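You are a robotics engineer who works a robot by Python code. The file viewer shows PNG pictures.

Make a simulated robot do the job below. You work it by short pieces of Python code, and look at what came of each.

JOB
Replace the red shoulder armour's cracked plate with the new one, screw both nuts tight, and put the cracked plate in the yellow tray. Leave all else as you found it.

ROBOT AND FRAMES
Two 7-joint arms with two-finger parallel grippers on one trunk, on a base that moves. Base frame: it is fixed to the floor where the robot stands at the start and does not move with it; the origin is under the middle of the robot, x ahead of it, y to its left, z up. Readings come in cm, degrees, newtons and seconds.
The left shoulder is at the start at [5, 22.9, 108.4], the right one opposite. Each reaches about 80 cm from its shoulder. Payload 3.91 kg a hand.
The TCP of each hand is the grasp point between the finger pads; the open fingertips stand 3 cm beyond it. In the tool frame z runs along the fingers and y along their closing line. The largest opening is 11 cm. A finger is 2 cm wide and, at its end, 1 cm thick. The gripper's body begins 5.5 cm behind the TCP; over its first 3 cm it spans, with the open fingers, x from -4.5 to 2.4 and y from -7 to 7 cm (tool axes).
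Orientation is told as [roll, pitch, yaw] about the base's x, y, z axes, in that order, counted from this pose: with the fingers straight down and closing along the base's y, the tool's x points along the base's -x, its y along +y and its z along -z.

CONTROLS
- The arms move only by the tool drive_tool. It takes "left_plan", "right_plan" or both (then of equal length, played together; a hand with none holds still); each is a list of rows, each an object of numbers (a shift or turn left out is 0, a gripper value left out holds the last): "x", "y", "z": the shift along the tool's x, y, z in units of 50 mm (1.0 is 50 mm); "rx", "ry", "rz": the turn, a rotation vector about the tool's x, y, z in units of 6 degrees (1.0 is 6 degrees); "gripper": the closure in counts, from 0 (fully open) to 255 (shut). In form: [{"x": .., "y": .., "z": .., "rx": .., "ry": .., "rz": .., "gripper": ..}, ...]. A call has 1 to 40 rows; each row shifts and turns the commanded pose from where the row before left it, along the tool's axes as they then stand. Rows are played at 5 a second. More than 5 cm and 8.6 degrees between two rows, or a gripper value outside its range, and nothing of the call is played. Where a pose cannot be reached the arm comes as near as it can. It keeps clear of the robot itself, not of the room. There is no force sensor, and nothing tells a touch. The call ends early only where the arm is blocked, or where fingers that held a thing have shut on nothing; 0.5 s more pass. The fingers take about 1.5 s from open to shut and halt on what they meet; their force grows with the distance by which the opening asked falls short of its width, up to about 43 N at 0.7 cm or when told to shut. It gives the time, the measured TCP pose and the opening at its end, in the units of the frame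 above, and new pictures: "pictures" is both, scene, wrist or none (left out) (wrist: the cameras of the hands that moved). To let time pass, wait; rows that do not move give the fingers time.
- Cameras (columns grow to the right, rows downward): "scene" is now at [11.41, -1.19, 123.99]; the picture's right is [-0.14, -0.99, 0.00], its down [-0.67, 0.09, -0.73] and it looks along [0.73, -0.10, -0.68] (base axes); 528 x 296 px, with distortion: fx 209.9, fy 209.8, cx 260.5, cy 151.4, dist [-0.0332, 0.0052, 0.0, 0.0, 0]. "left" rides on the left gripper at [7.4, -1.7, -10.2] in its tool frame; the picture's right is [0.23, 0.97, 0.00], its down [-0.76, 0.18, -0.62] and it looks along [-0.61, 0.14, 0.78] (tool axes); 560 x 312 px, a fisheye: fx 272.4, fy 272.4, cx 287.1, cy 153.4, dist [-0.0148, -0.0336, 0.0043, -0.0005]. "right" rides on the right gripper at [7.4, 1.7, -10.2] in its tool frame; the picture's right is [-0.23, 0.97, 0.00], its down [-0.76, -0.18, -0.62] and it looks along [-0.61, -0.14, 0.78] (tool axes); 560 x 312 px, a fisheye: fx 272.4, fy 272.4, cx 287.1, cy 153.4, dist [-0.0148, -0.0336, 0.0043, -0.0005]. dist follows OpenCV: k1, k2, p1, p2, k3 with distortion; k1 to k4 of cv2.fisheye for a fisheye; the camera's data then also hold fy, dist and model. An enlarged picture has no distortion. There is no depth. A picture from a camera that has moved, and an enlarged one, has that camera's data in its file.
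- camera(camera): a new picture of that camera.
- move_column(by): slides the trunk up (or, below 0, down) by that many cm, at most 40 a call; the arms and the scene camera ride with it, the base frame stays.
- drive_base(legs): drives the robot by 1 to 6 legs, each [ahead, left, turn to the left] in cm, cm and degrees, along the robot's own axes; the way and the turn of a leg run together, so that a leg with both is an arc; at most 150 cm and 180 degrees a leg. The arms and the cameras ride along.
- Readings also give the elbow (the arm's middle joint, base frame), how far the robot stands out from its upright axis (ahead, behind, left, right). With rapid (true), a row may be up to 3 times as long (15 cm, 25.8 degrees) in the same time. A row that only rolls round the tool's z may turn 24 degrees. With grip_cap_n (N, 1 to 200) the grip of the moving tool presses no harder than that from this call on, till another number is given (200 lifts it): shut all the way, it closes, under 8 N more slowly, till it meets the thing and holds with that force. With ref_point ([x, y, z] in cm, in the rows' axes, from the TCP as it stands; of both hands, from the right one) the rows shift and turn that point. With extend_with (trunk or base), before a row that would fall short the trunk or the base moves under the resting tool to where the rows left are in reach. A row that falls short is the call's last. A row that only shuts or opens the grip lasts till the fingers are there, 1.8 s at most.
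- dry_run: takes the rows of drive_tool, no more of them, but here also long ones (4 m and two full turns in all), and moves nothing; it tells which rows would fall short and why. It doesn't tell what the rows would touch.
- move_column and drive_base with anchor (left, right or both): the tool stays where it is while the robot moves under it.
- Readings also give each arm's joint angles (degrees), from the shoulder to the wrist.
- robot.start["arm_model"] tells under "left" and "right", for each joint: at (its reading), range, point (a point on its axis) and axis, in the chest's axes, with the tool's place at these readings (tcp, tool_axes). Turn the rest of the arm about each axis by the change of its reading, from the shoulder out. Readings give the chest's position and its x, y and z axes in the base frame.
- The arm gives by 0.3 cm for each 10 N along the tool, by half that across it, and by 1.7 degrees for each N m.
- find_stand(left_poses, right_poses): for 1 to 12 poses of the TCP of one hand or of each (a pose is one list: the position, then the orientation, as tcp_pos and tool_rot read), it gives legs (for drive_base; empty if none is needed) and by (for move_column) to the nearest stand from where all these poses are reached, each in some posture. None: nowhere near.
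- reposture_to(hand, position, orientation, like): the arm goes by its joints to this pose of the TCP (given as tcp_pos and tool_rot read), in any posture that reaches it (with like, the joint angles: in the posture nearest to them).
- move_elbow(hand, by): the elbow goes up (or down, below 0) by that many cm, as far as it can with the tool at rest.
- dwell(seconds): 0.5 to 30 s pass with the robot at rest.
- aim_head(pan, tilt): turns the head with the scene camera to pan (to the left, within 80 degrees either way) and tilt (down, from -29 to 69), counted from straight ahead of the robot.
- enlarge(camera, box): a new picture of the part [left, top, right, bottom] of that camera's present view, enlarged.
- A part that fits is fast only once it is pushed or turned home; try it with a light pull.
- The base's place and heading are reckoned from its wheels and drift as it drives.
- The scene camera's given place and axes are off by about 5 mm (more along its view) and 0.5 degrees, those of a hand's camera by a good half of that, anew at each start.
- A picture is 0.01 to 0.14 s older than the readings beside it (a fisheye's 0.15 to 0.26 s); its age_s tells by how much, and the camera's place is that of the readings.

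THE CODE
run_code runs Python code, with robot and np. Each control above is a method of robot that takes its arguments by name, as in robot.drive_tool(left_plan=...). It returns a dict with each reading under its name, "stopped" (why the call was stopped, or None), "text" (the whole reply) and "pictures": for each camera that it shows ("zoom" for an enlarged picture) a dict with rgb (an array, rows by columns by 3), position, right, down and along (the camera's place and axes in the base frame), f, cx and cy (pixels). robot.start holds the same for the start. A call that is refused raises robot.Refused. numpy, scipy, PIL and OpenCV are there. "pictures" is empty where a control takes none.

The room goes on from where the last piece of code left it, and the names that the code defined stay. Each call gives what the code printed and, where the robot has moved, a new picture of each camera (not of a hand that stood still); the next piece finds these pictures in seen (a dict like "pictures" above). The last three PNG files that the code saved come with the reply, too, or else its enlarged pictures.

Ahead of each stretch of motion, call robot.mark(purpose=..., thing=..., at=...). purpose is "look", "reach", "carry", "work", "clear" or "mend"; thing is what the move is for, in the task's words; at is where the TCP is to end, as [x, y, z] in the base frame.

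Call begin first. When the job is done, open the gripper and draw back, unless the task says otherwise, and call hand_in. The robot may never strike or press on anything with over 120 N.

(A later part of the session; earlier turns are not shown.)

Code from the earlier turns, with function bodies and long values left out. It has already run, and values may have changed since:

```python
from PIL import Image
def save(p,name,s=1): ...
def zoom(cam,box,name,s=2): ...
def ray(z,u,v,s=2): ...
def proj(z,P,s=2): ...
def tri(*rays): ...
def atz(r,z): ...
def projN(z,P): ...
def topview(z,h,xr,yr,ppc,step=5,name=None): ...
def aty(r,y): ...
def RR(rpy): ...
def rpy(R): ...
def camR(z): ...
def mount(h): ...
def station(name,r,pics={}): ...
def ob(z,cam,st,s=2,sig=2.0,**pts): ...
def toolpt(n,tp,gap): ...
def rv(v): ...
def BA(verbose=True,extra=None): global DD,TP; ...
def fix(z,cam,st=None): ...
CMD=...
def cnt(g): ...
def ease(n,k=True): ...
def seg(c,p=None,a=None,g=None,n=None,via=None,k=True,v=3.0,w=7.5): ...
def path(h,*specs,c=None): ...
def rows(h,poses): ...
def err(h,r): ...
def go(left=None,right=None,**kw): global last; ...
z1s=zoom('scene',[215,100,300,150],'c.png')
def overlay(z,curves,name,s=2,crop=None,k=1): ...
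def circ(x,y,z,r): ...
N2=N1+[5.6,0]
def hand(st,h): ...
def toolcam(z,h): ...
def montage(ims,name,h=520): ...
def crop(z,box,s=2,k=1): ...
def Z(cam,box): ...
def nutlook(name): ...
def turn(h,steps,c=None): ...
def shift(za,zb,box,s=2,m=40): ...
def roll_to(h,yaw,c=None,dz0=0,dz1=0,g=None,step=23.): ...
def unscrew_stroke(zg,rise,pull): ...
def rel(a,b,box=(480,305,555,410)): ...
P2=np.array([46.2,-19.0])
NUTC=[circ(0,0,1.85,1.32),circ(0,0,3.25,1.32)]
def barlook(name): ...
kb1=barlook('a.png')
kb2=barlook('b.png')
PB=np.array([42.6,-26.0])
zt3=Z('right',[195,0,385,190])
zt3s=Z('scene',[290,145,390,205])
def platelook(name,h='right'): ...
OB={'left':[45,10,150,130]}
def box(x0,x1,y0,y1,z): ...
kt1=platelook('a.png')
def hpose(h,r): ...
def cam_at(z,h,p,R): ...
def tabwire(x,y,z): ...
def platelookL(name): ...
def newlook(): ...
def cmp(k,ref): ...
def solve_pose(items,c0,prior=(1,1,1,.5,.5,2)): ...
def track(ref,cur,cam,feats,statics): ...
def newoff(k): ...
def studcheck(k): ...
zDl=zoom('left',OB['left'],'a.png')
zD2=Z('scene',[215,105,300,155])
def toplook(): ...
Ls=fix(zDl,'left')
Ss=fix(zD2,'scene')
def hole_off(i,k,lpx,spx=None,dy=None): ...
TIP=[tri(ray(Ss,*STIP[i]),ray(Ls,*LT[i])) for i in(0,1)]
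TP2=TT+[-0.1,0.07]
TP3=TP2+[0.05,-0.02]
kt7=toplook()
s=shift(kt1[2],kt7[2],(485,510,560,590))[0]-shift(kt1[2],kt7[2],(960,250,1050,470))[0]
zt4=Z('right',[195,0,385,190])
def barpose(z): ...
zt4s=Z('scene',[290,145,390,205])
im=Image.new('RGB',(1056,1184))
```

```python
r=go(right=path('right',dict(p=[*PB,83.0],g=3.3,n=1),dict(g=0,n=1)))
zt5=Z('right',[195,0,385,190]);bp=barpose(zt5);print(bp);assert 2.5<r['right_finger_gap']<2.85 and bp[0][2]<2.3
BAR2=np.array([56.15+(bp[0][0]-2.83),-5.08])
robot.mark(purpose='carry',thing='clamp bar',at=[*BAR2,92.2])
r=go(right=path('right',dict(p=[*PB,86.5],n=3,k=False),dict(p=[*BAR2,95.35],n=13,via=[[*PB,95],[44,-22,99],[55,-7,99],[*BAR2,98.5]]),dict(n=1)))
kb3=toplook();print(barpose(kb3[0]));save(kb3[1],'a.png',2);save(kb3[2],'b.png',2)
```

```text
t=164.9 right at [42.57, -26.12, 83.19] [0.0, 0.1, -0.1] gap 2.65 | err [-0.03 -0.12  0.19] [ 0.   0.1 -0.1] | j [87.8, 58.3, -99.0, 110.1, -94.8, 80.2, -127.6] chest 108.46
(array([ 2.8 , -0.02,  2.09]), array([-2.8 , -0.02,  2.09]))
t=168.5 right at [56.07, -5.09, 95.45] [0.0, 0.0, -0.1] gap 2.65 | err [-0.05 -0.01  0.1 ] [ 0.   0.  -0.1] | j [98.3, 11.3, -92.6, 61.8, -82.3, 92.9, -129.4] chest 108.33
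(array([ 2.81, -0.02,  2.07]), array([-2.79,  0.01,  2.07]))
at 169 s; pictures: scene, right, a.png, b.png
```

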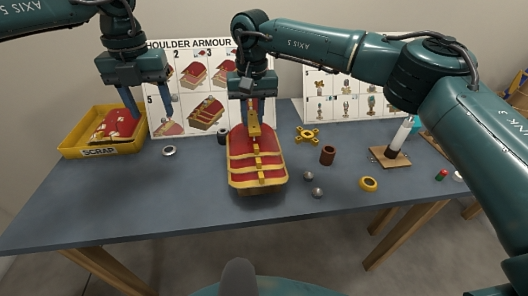

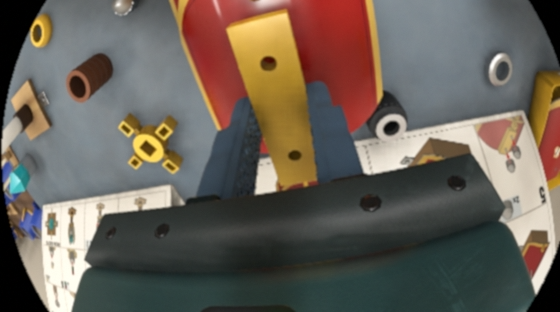

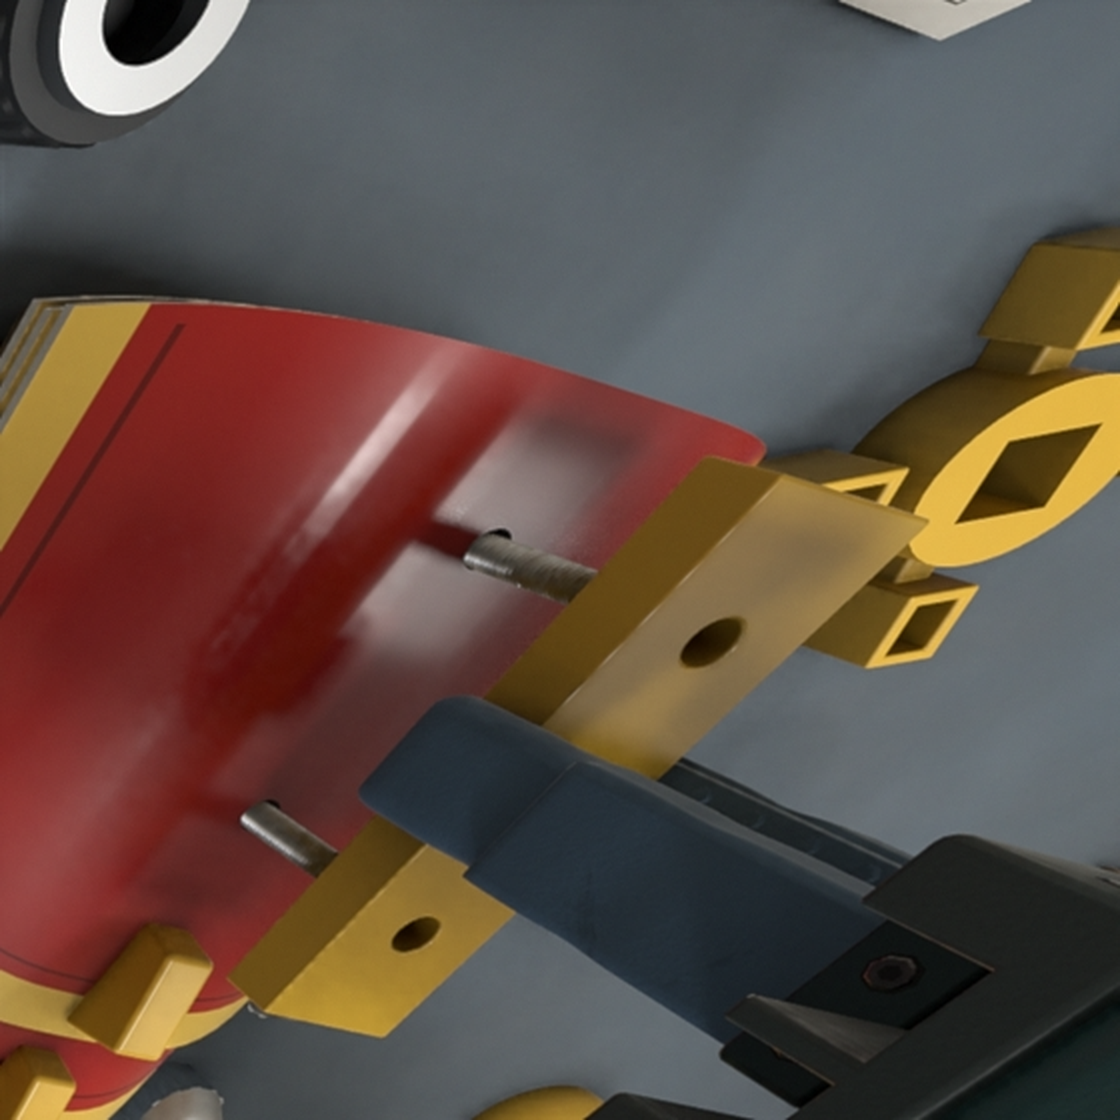

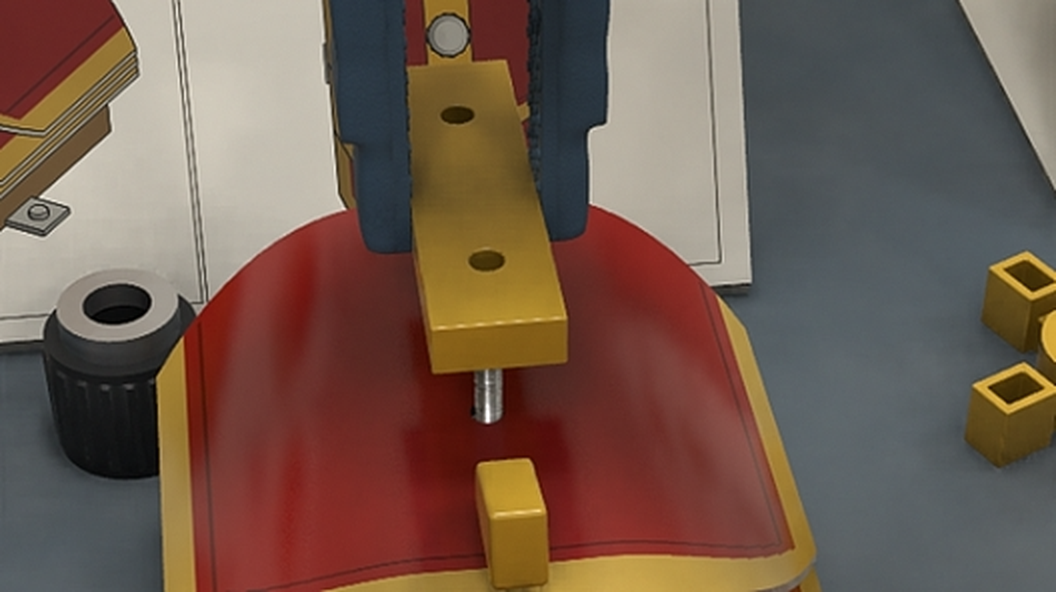

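```python
o1=hole_off(0,kb3,(416,934),(486,260.5));o2=hole_off(1,kb3,(712.5,642),(457.5,115));print(o1,o2)
d=(o1[0]+o2[0])/2;assert np.abs(d[:2]).max()<0.3
BAR2=BAR2-d[:2]
r=go(right=path('right',dict(p=[*BAR2,95.15],n=1),dict(p=[*BAR2,94.4],n=3,k=False),dict(n=1)));kb4=toplook()
def baroff(k):
    for i,l,s in[(0,(416,934),(486,260.5)),(1,(712.5,642),(457.5,115))]:
        a=shift(kb3[1],k[1],(l[0]-32,l[1]-26,l[0]+32,l[1]+26),m=90);b=shift(kb3[2],k[2],(s[0]-26,s[1]-16,s[0]+26,s[1]+16),m=60)
        print(hole_off(i,k,np.array(l)+a[0],np.array(s)+b[0]),a[1],b[1])
baroff(kb4);print(barpose(kb4[0]))
montage([crop(kb4[0],(150,0,970,1120)),crop(kb4[1],(150,400,950,1100)),crop(kb4[2],(320,0,680,592),k=2)],'a.png',h=600)
```

```text
(array([-0.006, -0.077,  1.809]), array([-3.4, -1. ,  3. , -4.4])) (array([ 0.025, -0.095,  1.823]), array([-2.2, -0.8,  2.4, -4.1]))
t=169.6 right at [56.13, -5.09, 94.54] [0.0, 0.0, -0.1] gap 2.65 | err [ 0.02 -0.1   0.14] [ 0.   0.  -0.1] | j [97.4, 11.2, -93.0, 61.9, -82.8, 92.1, -129.3] chest 108.33
(array([-0.125,  0.061,  0.956]), array([-0.8, -0.2,  0.7, -1. ])) 0.99 0.99
(array([-0.051,  0.027,  0.946]), array([-0.7, -0.3,  0.8, -1.3])) 0.99 0.99
(array([ 2.8 , -0.03,  2.08]), array([-2.8 ,  0.  ,  2.08]))
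at 170 s; pictures: scene, right, a.png
```

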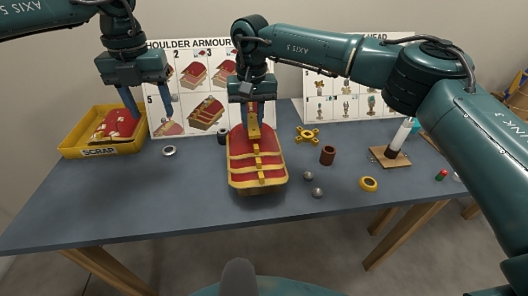

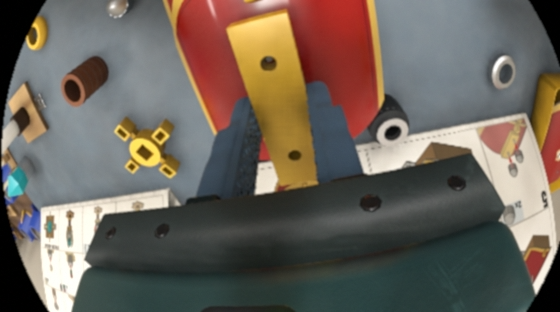

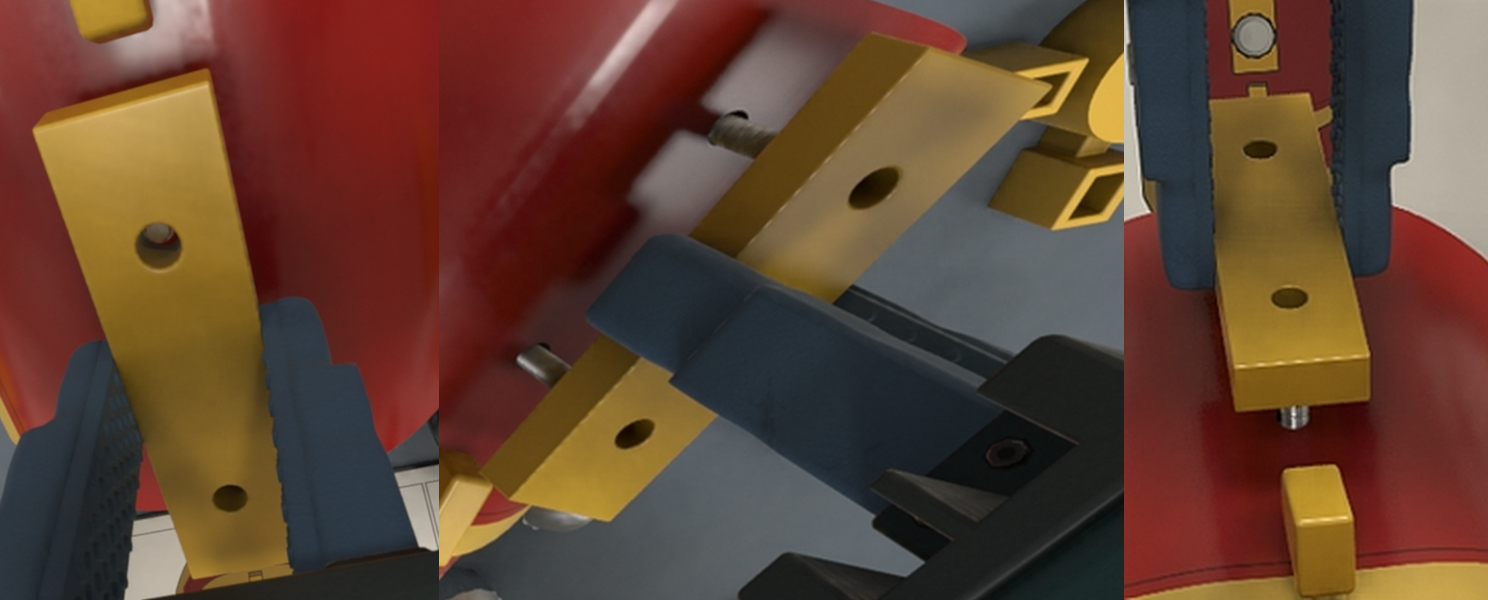

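```python
BAR2=BAR2+[0.07,-0.05]
r=go(right=path('right',dict(p=[*BAR2,94.05],n=1),dict(p=[*BAR2,92.1],n=5),dict(n=1)));kb5=toplook()
print(shift(kb1[2],kb5[2],(425,480,575,560))[0]-shift(kb1[2],kb5[2],(960,310,1050,500),m=90)[0] if False else '')
montage([crop(kb5[0],(150,0,970,1120)),crop(kb5[1],(150,400,950,1100)),crop(kb5[2],(320,0,680,532),k=2),crop(kb1[2],(320,60,680,592),k=2)],'a.png',h=600)
```

```text
t=171.1 right at [56.07, -5.04, 92.36] [0.1, 0.1, -0.1] gap 2.65 | err [-0.11  0.    0.26] [ 0.1  0.1 -0.1] | j [95.4, 11.3, -93.7, 62.2, -83.9, 90.1, -129.3] chest 108.34
at 171 s; pictures: scene, right, a.png
```

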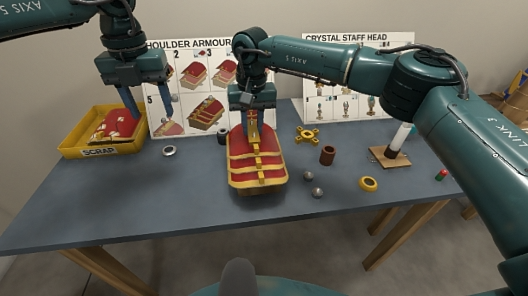

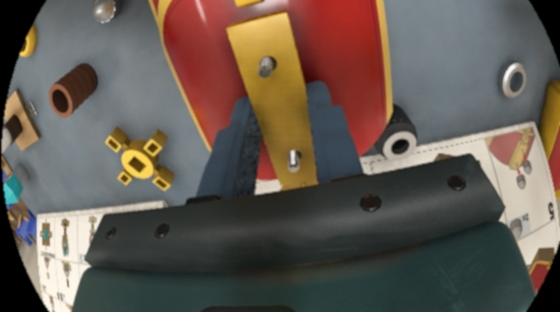

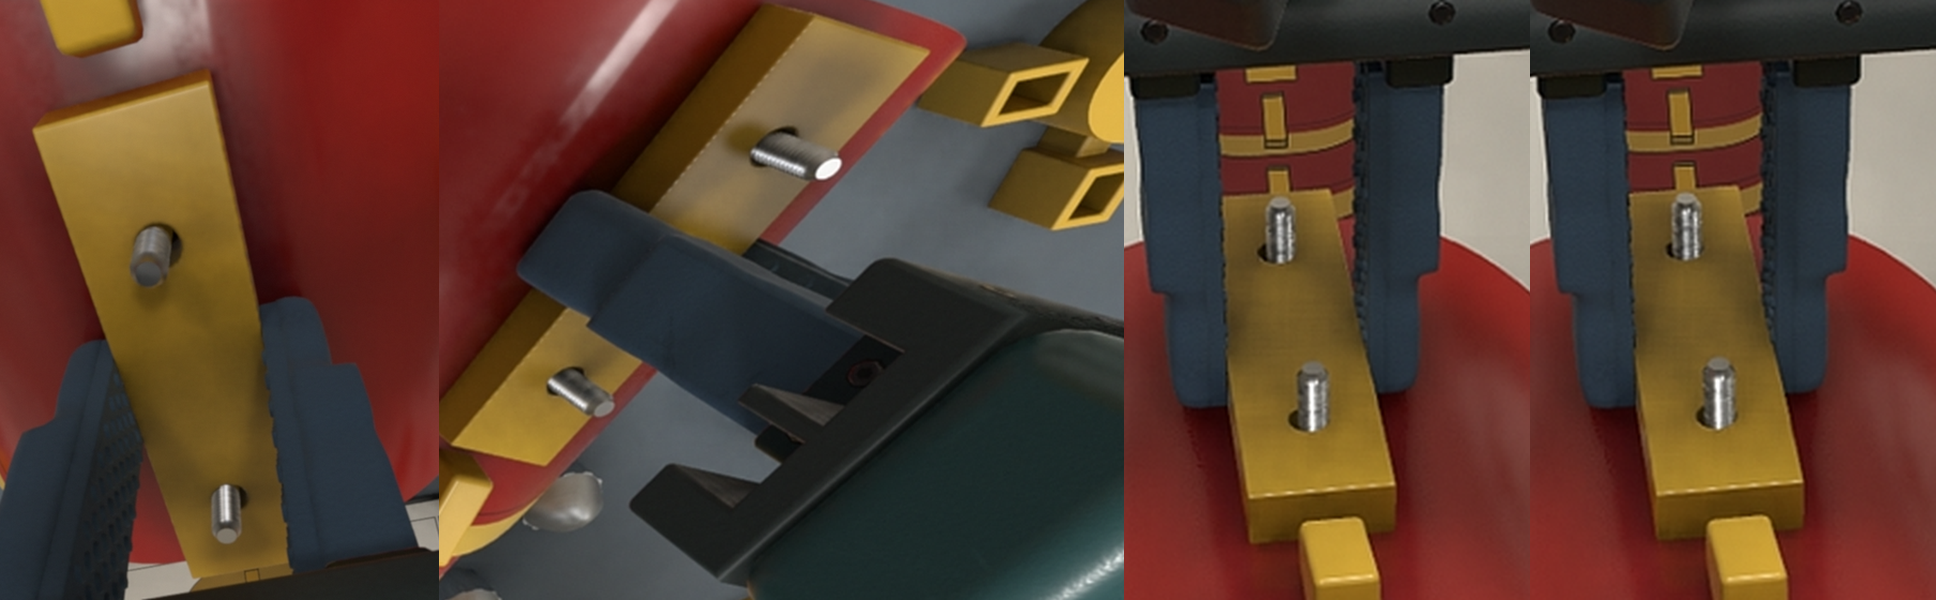

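```python
robot.mark(purpose='clear',thing='clamp bar',at=[*BAR2,95.6])
go(right=path('right',dict(g=3.8,n=1),dict(p=[*BAR2,95.6],n=2)))
robot.mark(purpose='reach',thing='far nut',at=[*P2,83.0])
r=go(right=path('right',dict(p=[*P2,86.2],n=10,via=[[55,-7,99],[47,-19,98],[*P2,92]]),dict(p=[*P2,83.0],n=4),dict(n=1)))
zt6=Z('right',[205,20,365,180]);overlay(toolcam(zt6,'right'),NUTC,'a.png',crop=(250,420,850,900),k=2)
zF=toplook();montage([crop(zF[1],(150,400,950,1100)),crop(zF[2],(320,100,680,592),k=2)],'b.png',h=600)
```

```text
t=172.4 right at [56.16, -5.08, 95.89] [0.1, 0.0, -0.1] gap 3.77 | err [-0.02 -0.04  0.29] [ 0.1 -0.  -0.1] | j [98.3, 11.2, -92.2, 61.3, -82.4, 93.3, -129.7] chest 108.32
t=175.7 right at [46.0, -19.01, 83.18] [0.1, 0.1, -0.1] gap 3.77 | err [-0.2  -0.01  0.18] [ 0.1  0.1 -0.1] | j [88.8, 43.9, -99.6, 101.3, -92.8, 79.9, -122.2] chest 108.33
at 176 s; pictures: scene, right, a.png, b.png
```

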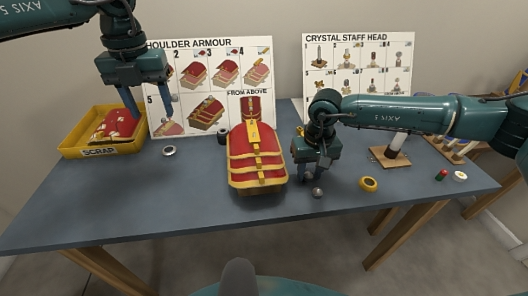

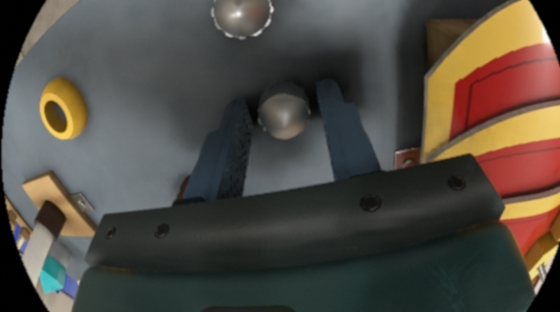

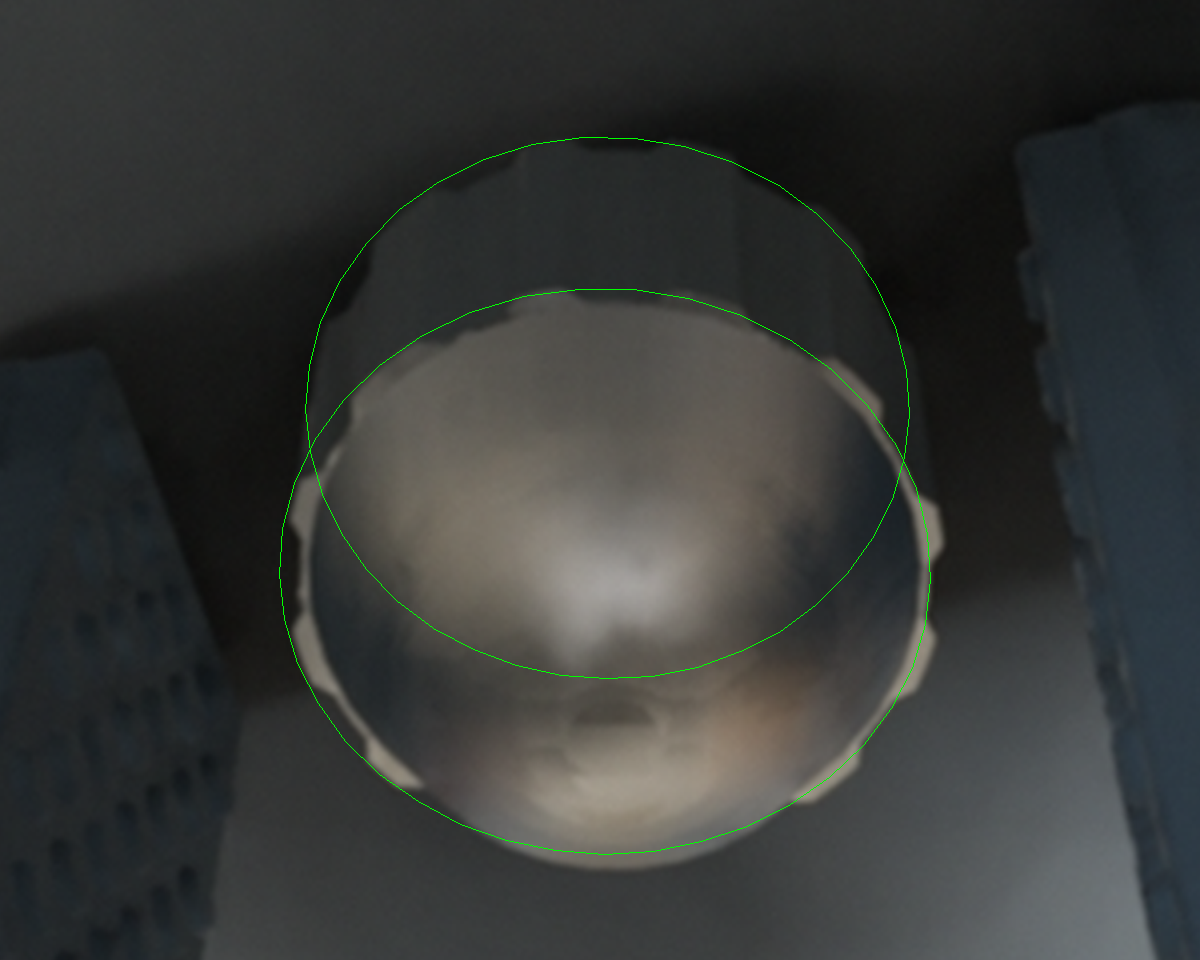

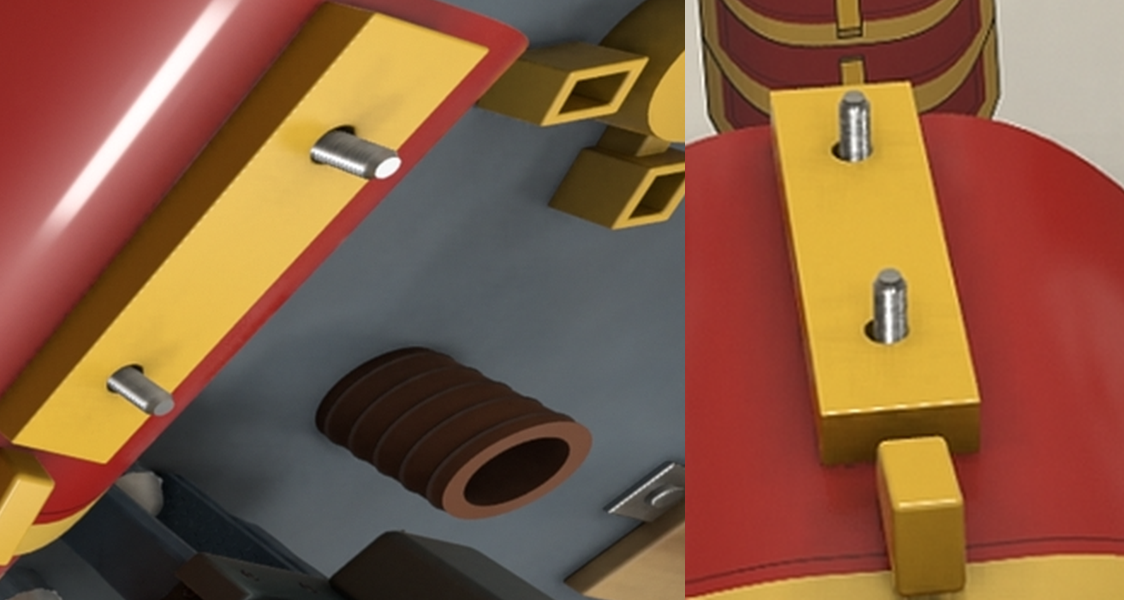

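```python
r=go(right=path('right',dict(g=0,n=1)));assert 2.1<r['right_finger_gap']<2.7
robot.mark(purpose='carry',thing='far nut',at=[*N2,93.9])
r=go(right=path('right',dict(p=[*P2,86.5],n=3,k=False),dict(p=[*N2,95.25],a=28,n=12,via=[[*P2,95],[48,-17,99],[58,-6.5,99],[*N2,98.5]]),dict(n=1)))
def nutlook2(i,h,name):
    k=(Z('right',[205,20,365,180]),Z('left',OB['left']),Z('scene',[215,105,300,155]))
    sl=np.mean([shift(zDl,k[1],b,m=20)[0] for b in[(1000,230,1110,340),(30,10,240,140)]],0)
    ss=np.mean([shift(zD2,k[2],b,m=20)[0] for b in[(960,250,1050,470),(10,180,130,470)]],0)
    L=dict(Ls);L.update(rgb=k[1]['rgb'],cx=Ls['cx']+sl[0]/2,cy=Ls['cy']+sl[1]/2);S=dict(Ss);S.update(rgb=k[2]['rgb'],cx=Ss['cx']+ss[0]/2,cy=Ss['cy']+ss[1]/2)
    T=TIP[i][0];cv=[circ(T[0],T[1],T[2]+h,1.32),circ(T[0],T[1],T[2]+h+1.4,1.32),[T]]
    a=proj(L,T+[0,0,h+.7]).astype(int);b=proj(S,T+[0,0,h+.7]).astype(int)
    montage([overlay(toolcam(k[0],'right'),NUTC,None,crop=(300,400,820,920)),overlay(L,cv,None,crop=(a[0]-200,a[1]-200,a[0]+200,a[1]+200),k=2),overlay(S,cv,None,crop=(b[0]-110,b[1]-110,b[0]+110,b[1]+130),k=3)],name,h=600)
    return k
km0=nutlook2(1,0.35,'a.png')
```

```text
t=176.5 right at [46.0, -19.03, 83.2] [0.1, 0.1, -0.1] gap 2.43 | err [-0.2  -0.03  0.2 ] [ 0.1  0.1 -0.1] | j [88.8, 43.9, -99.6, 101.3, -92.8, 79.9, -122.2] chest 108.33
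t=179.9 right at [58.86, -5.04, 95.33] [0.1, -0.1, 28.2] gap 2.43 | err [-0.09  0.04  0.08] [ 0.1 -0.   0.2] | j [97.3, 6.2, -92.1, 49.5, -83.5, 93.7, -164.8] chest 108.38
at 180 s; pictures: scene, right, a.png
```

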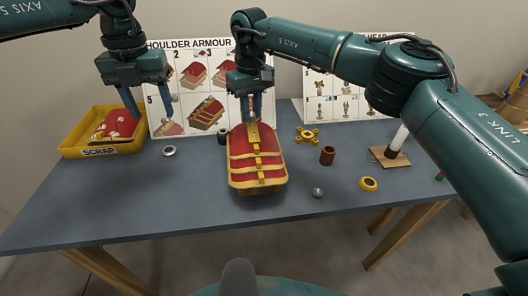

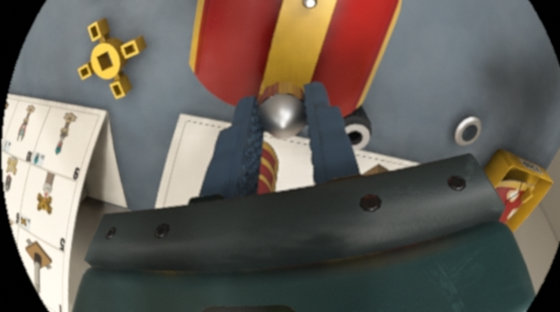

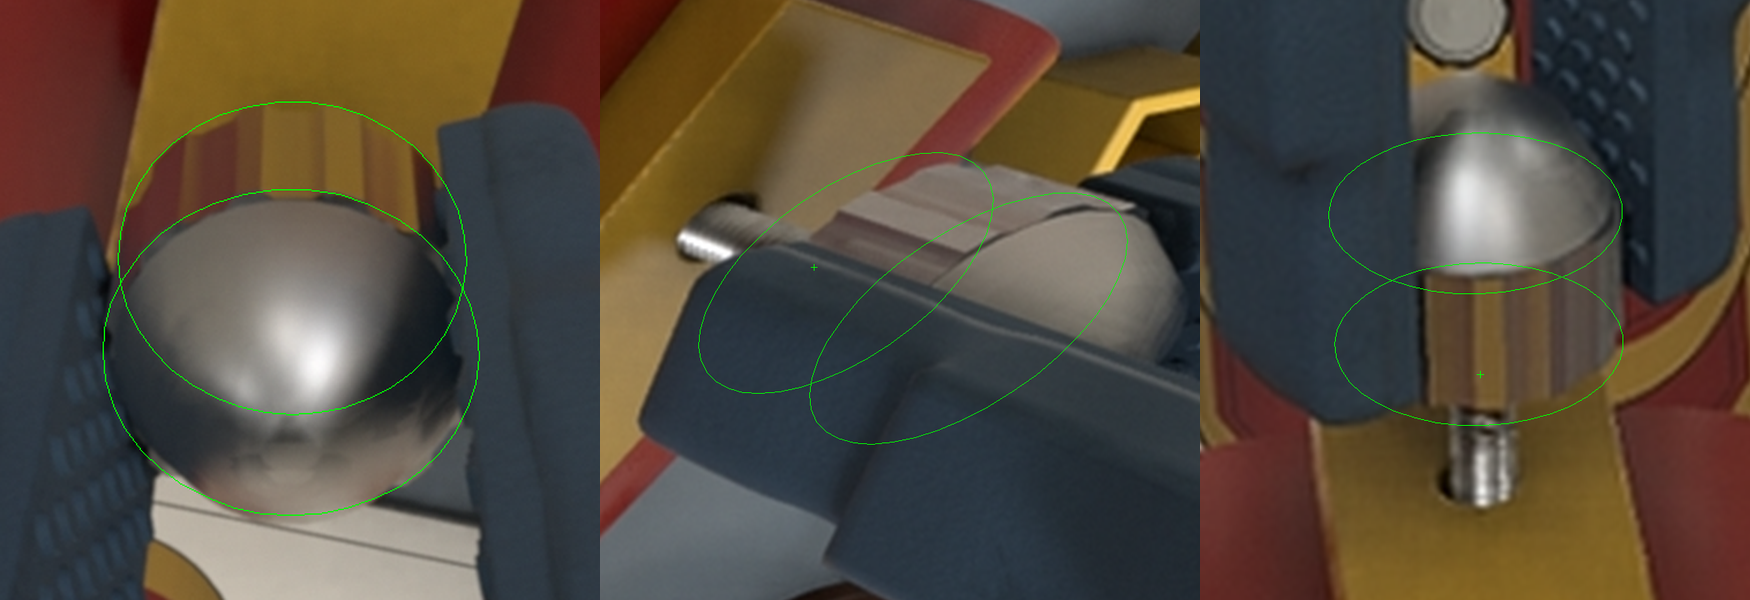

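```python
km0=nutlook2(1,0.55,'a.png')
```

```text
at 180 s; pictures: a.png
```

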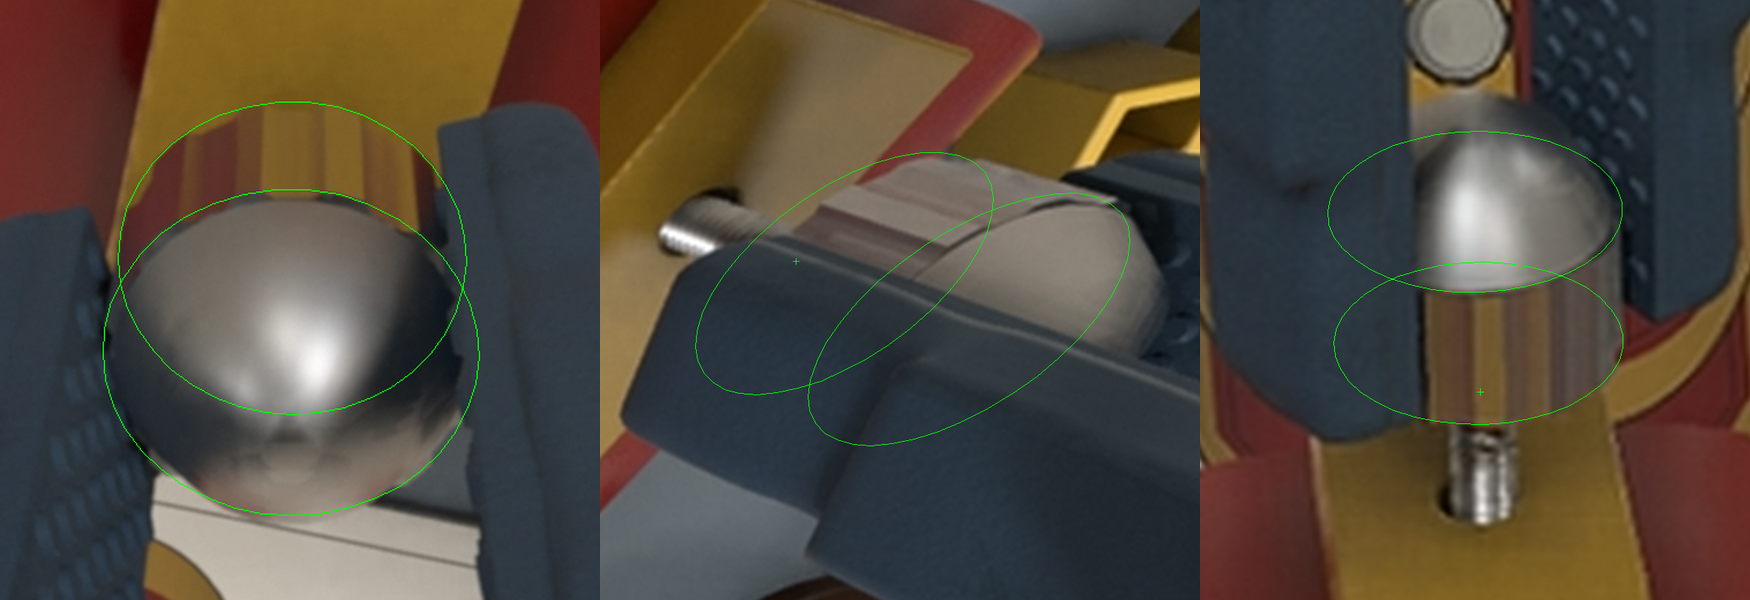

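```python
N2b=N2+[0.03,0]
r=go(right=path('right',dict(p=[*N2b,93.6],n=5),dict(n=1)));km1=nutlook2(1,-1.05,'a.png')
```

```text
t=181.1 right at [59.03, -5.11, 94.06] [0.1, -0.1, 28.1] gap 2.43 | err [ 0.05 -0.03  0.46] [ 0.1 -0.   0.1] | j [96.0, 6.4, -92.6, 50.0, -84.1, 92.4, -164.6] chest 108.46
at 181 s; pictures: scene, right, a.png
```

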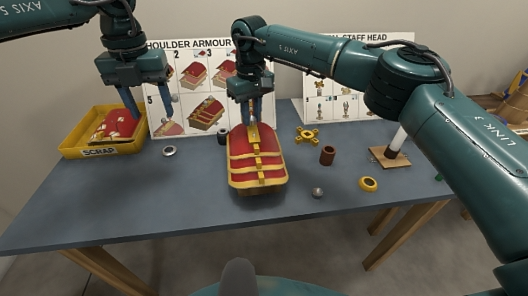

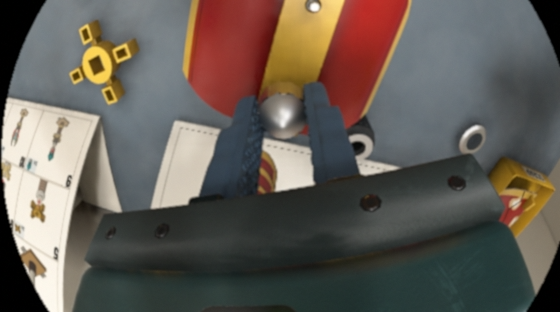

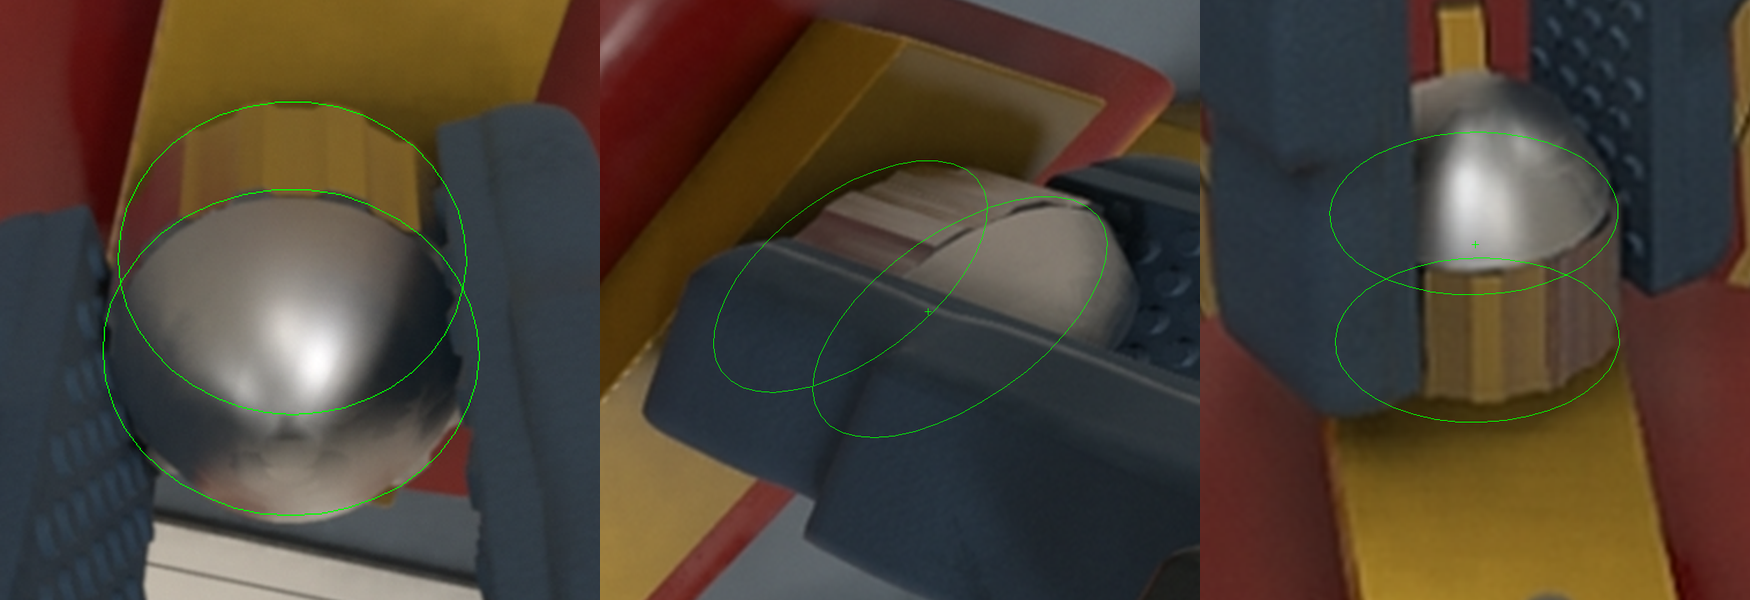

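```python
robot.mark(purpose='work',thing='far nut',at=[*N2,93.6])
YLO,YHI=-302,28
r=go(right=roll_to('right',YLO,dz0=0.12,step=20));km2=nutlook2(1,-0.9,'a.png')
```

```text
t=185.1 right at [58.83, -5.05, 93.99] [0.1, 0.2, 57.6] gap 2.4 | err [-0.15  0.03  0.27] [-0.1  0.2 -0.4] | j [102.0, 5.3, -106.4, 49.9, -71.0, 86.4, 164.6] chest 108.41
at 185 s; pictures: scene, right, a.png
```

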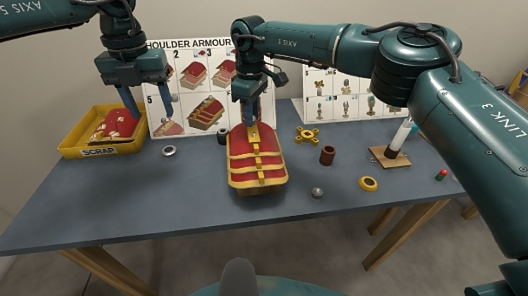

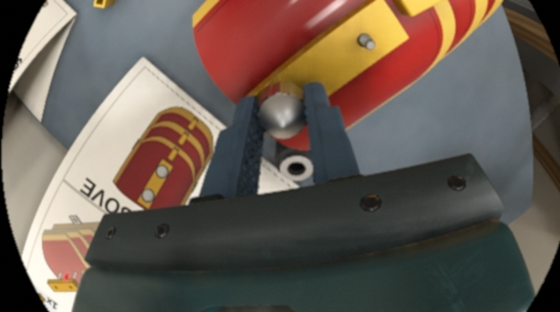

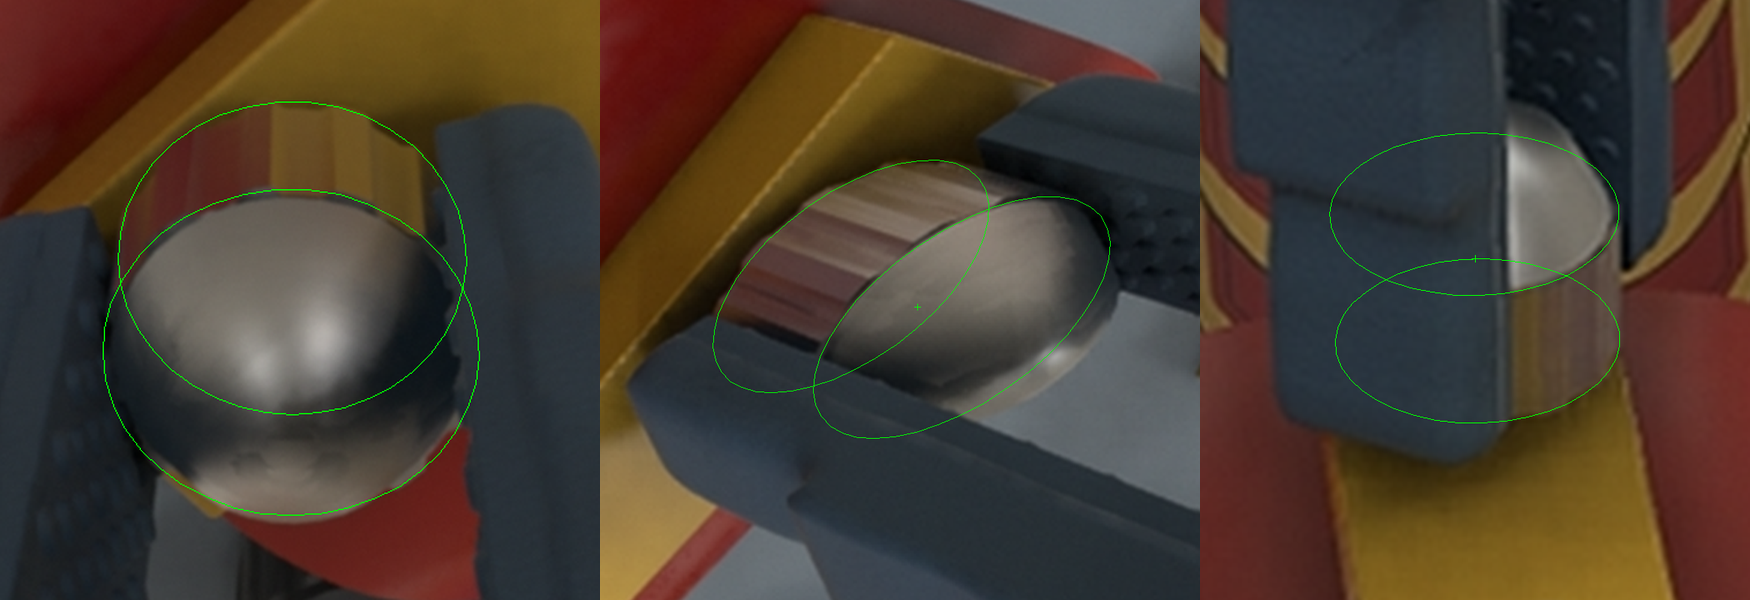

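```python
def screw_stroke(zg,yaw=None):
    p=path('right',dict(g=3.6,n=1))
    p+=roll_to('right',YHI,c=p[-1],dz0=zg-CMD['right']['p'][2])
    p+=path('right',dict(g=0,n=1),c=p[-1])
    p+=roll_to('right',YLO if yaw is None else yaw,c=p[-1],dz0=-0.08,dz1=-0.03 if yaw is None else 0)
    return p
# original tight nuts in the same frame
S0=fix(z1s,'scene');dv=2*(z1s['cy']-zD2['cy']);ss=shift(zD2,z1s,(960,250,1050,460),m=70)[0]-[0,dv];print(ss)
S=dict(Ss);S.update(rgb=z1s['rgb'],cx=z1s['cx']+ss[0]/2,cy=z1s['cy']+ss[1]/2)
montage([overlay(S,[circ(T[0][0],T[0][1],T[0][2]+h+e,1.32) for T in TIP for e in(0,1.4)],None,crop=(380,170,580,490),k=3) for h in(-1.2,-1.3,-1.4)],'c.png',h=900)
r=go(right=screw_stroke(93.85));km3=nutlook2(1,-0.98,'a.png');assert err('right',r)[1][2]<0.5
r=go(right=screw_stroke(93.76));km4=nutlook2(1,-1.07,'b.png')
```

```text
[0.  0.4]
t=193.1 right at [59.01, -5.15, 93.95] [-0.1, 0.1, 57.9] gap 2.3 | err [ 0.03 -0.07  0.21] [-0.1 -0.  -0.1] | j [101.2, 5.6, -104.6, 50.2, -72.9, 87.1, 164.8] chest 108.32
t=201.1 right at [58.9, -5.14, 93.8] [0.1, 0.0, 58.1] gap 2.44 | err [-0.08 -0.06  0.15] [0.1 0.1 0.1] | j [101.3, 5.6, -105.1, 50.1, -72.2, 86.8, 164.4] chest 108.34
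at 201 s; pictures: scene, c.png, a.png, b.png
```

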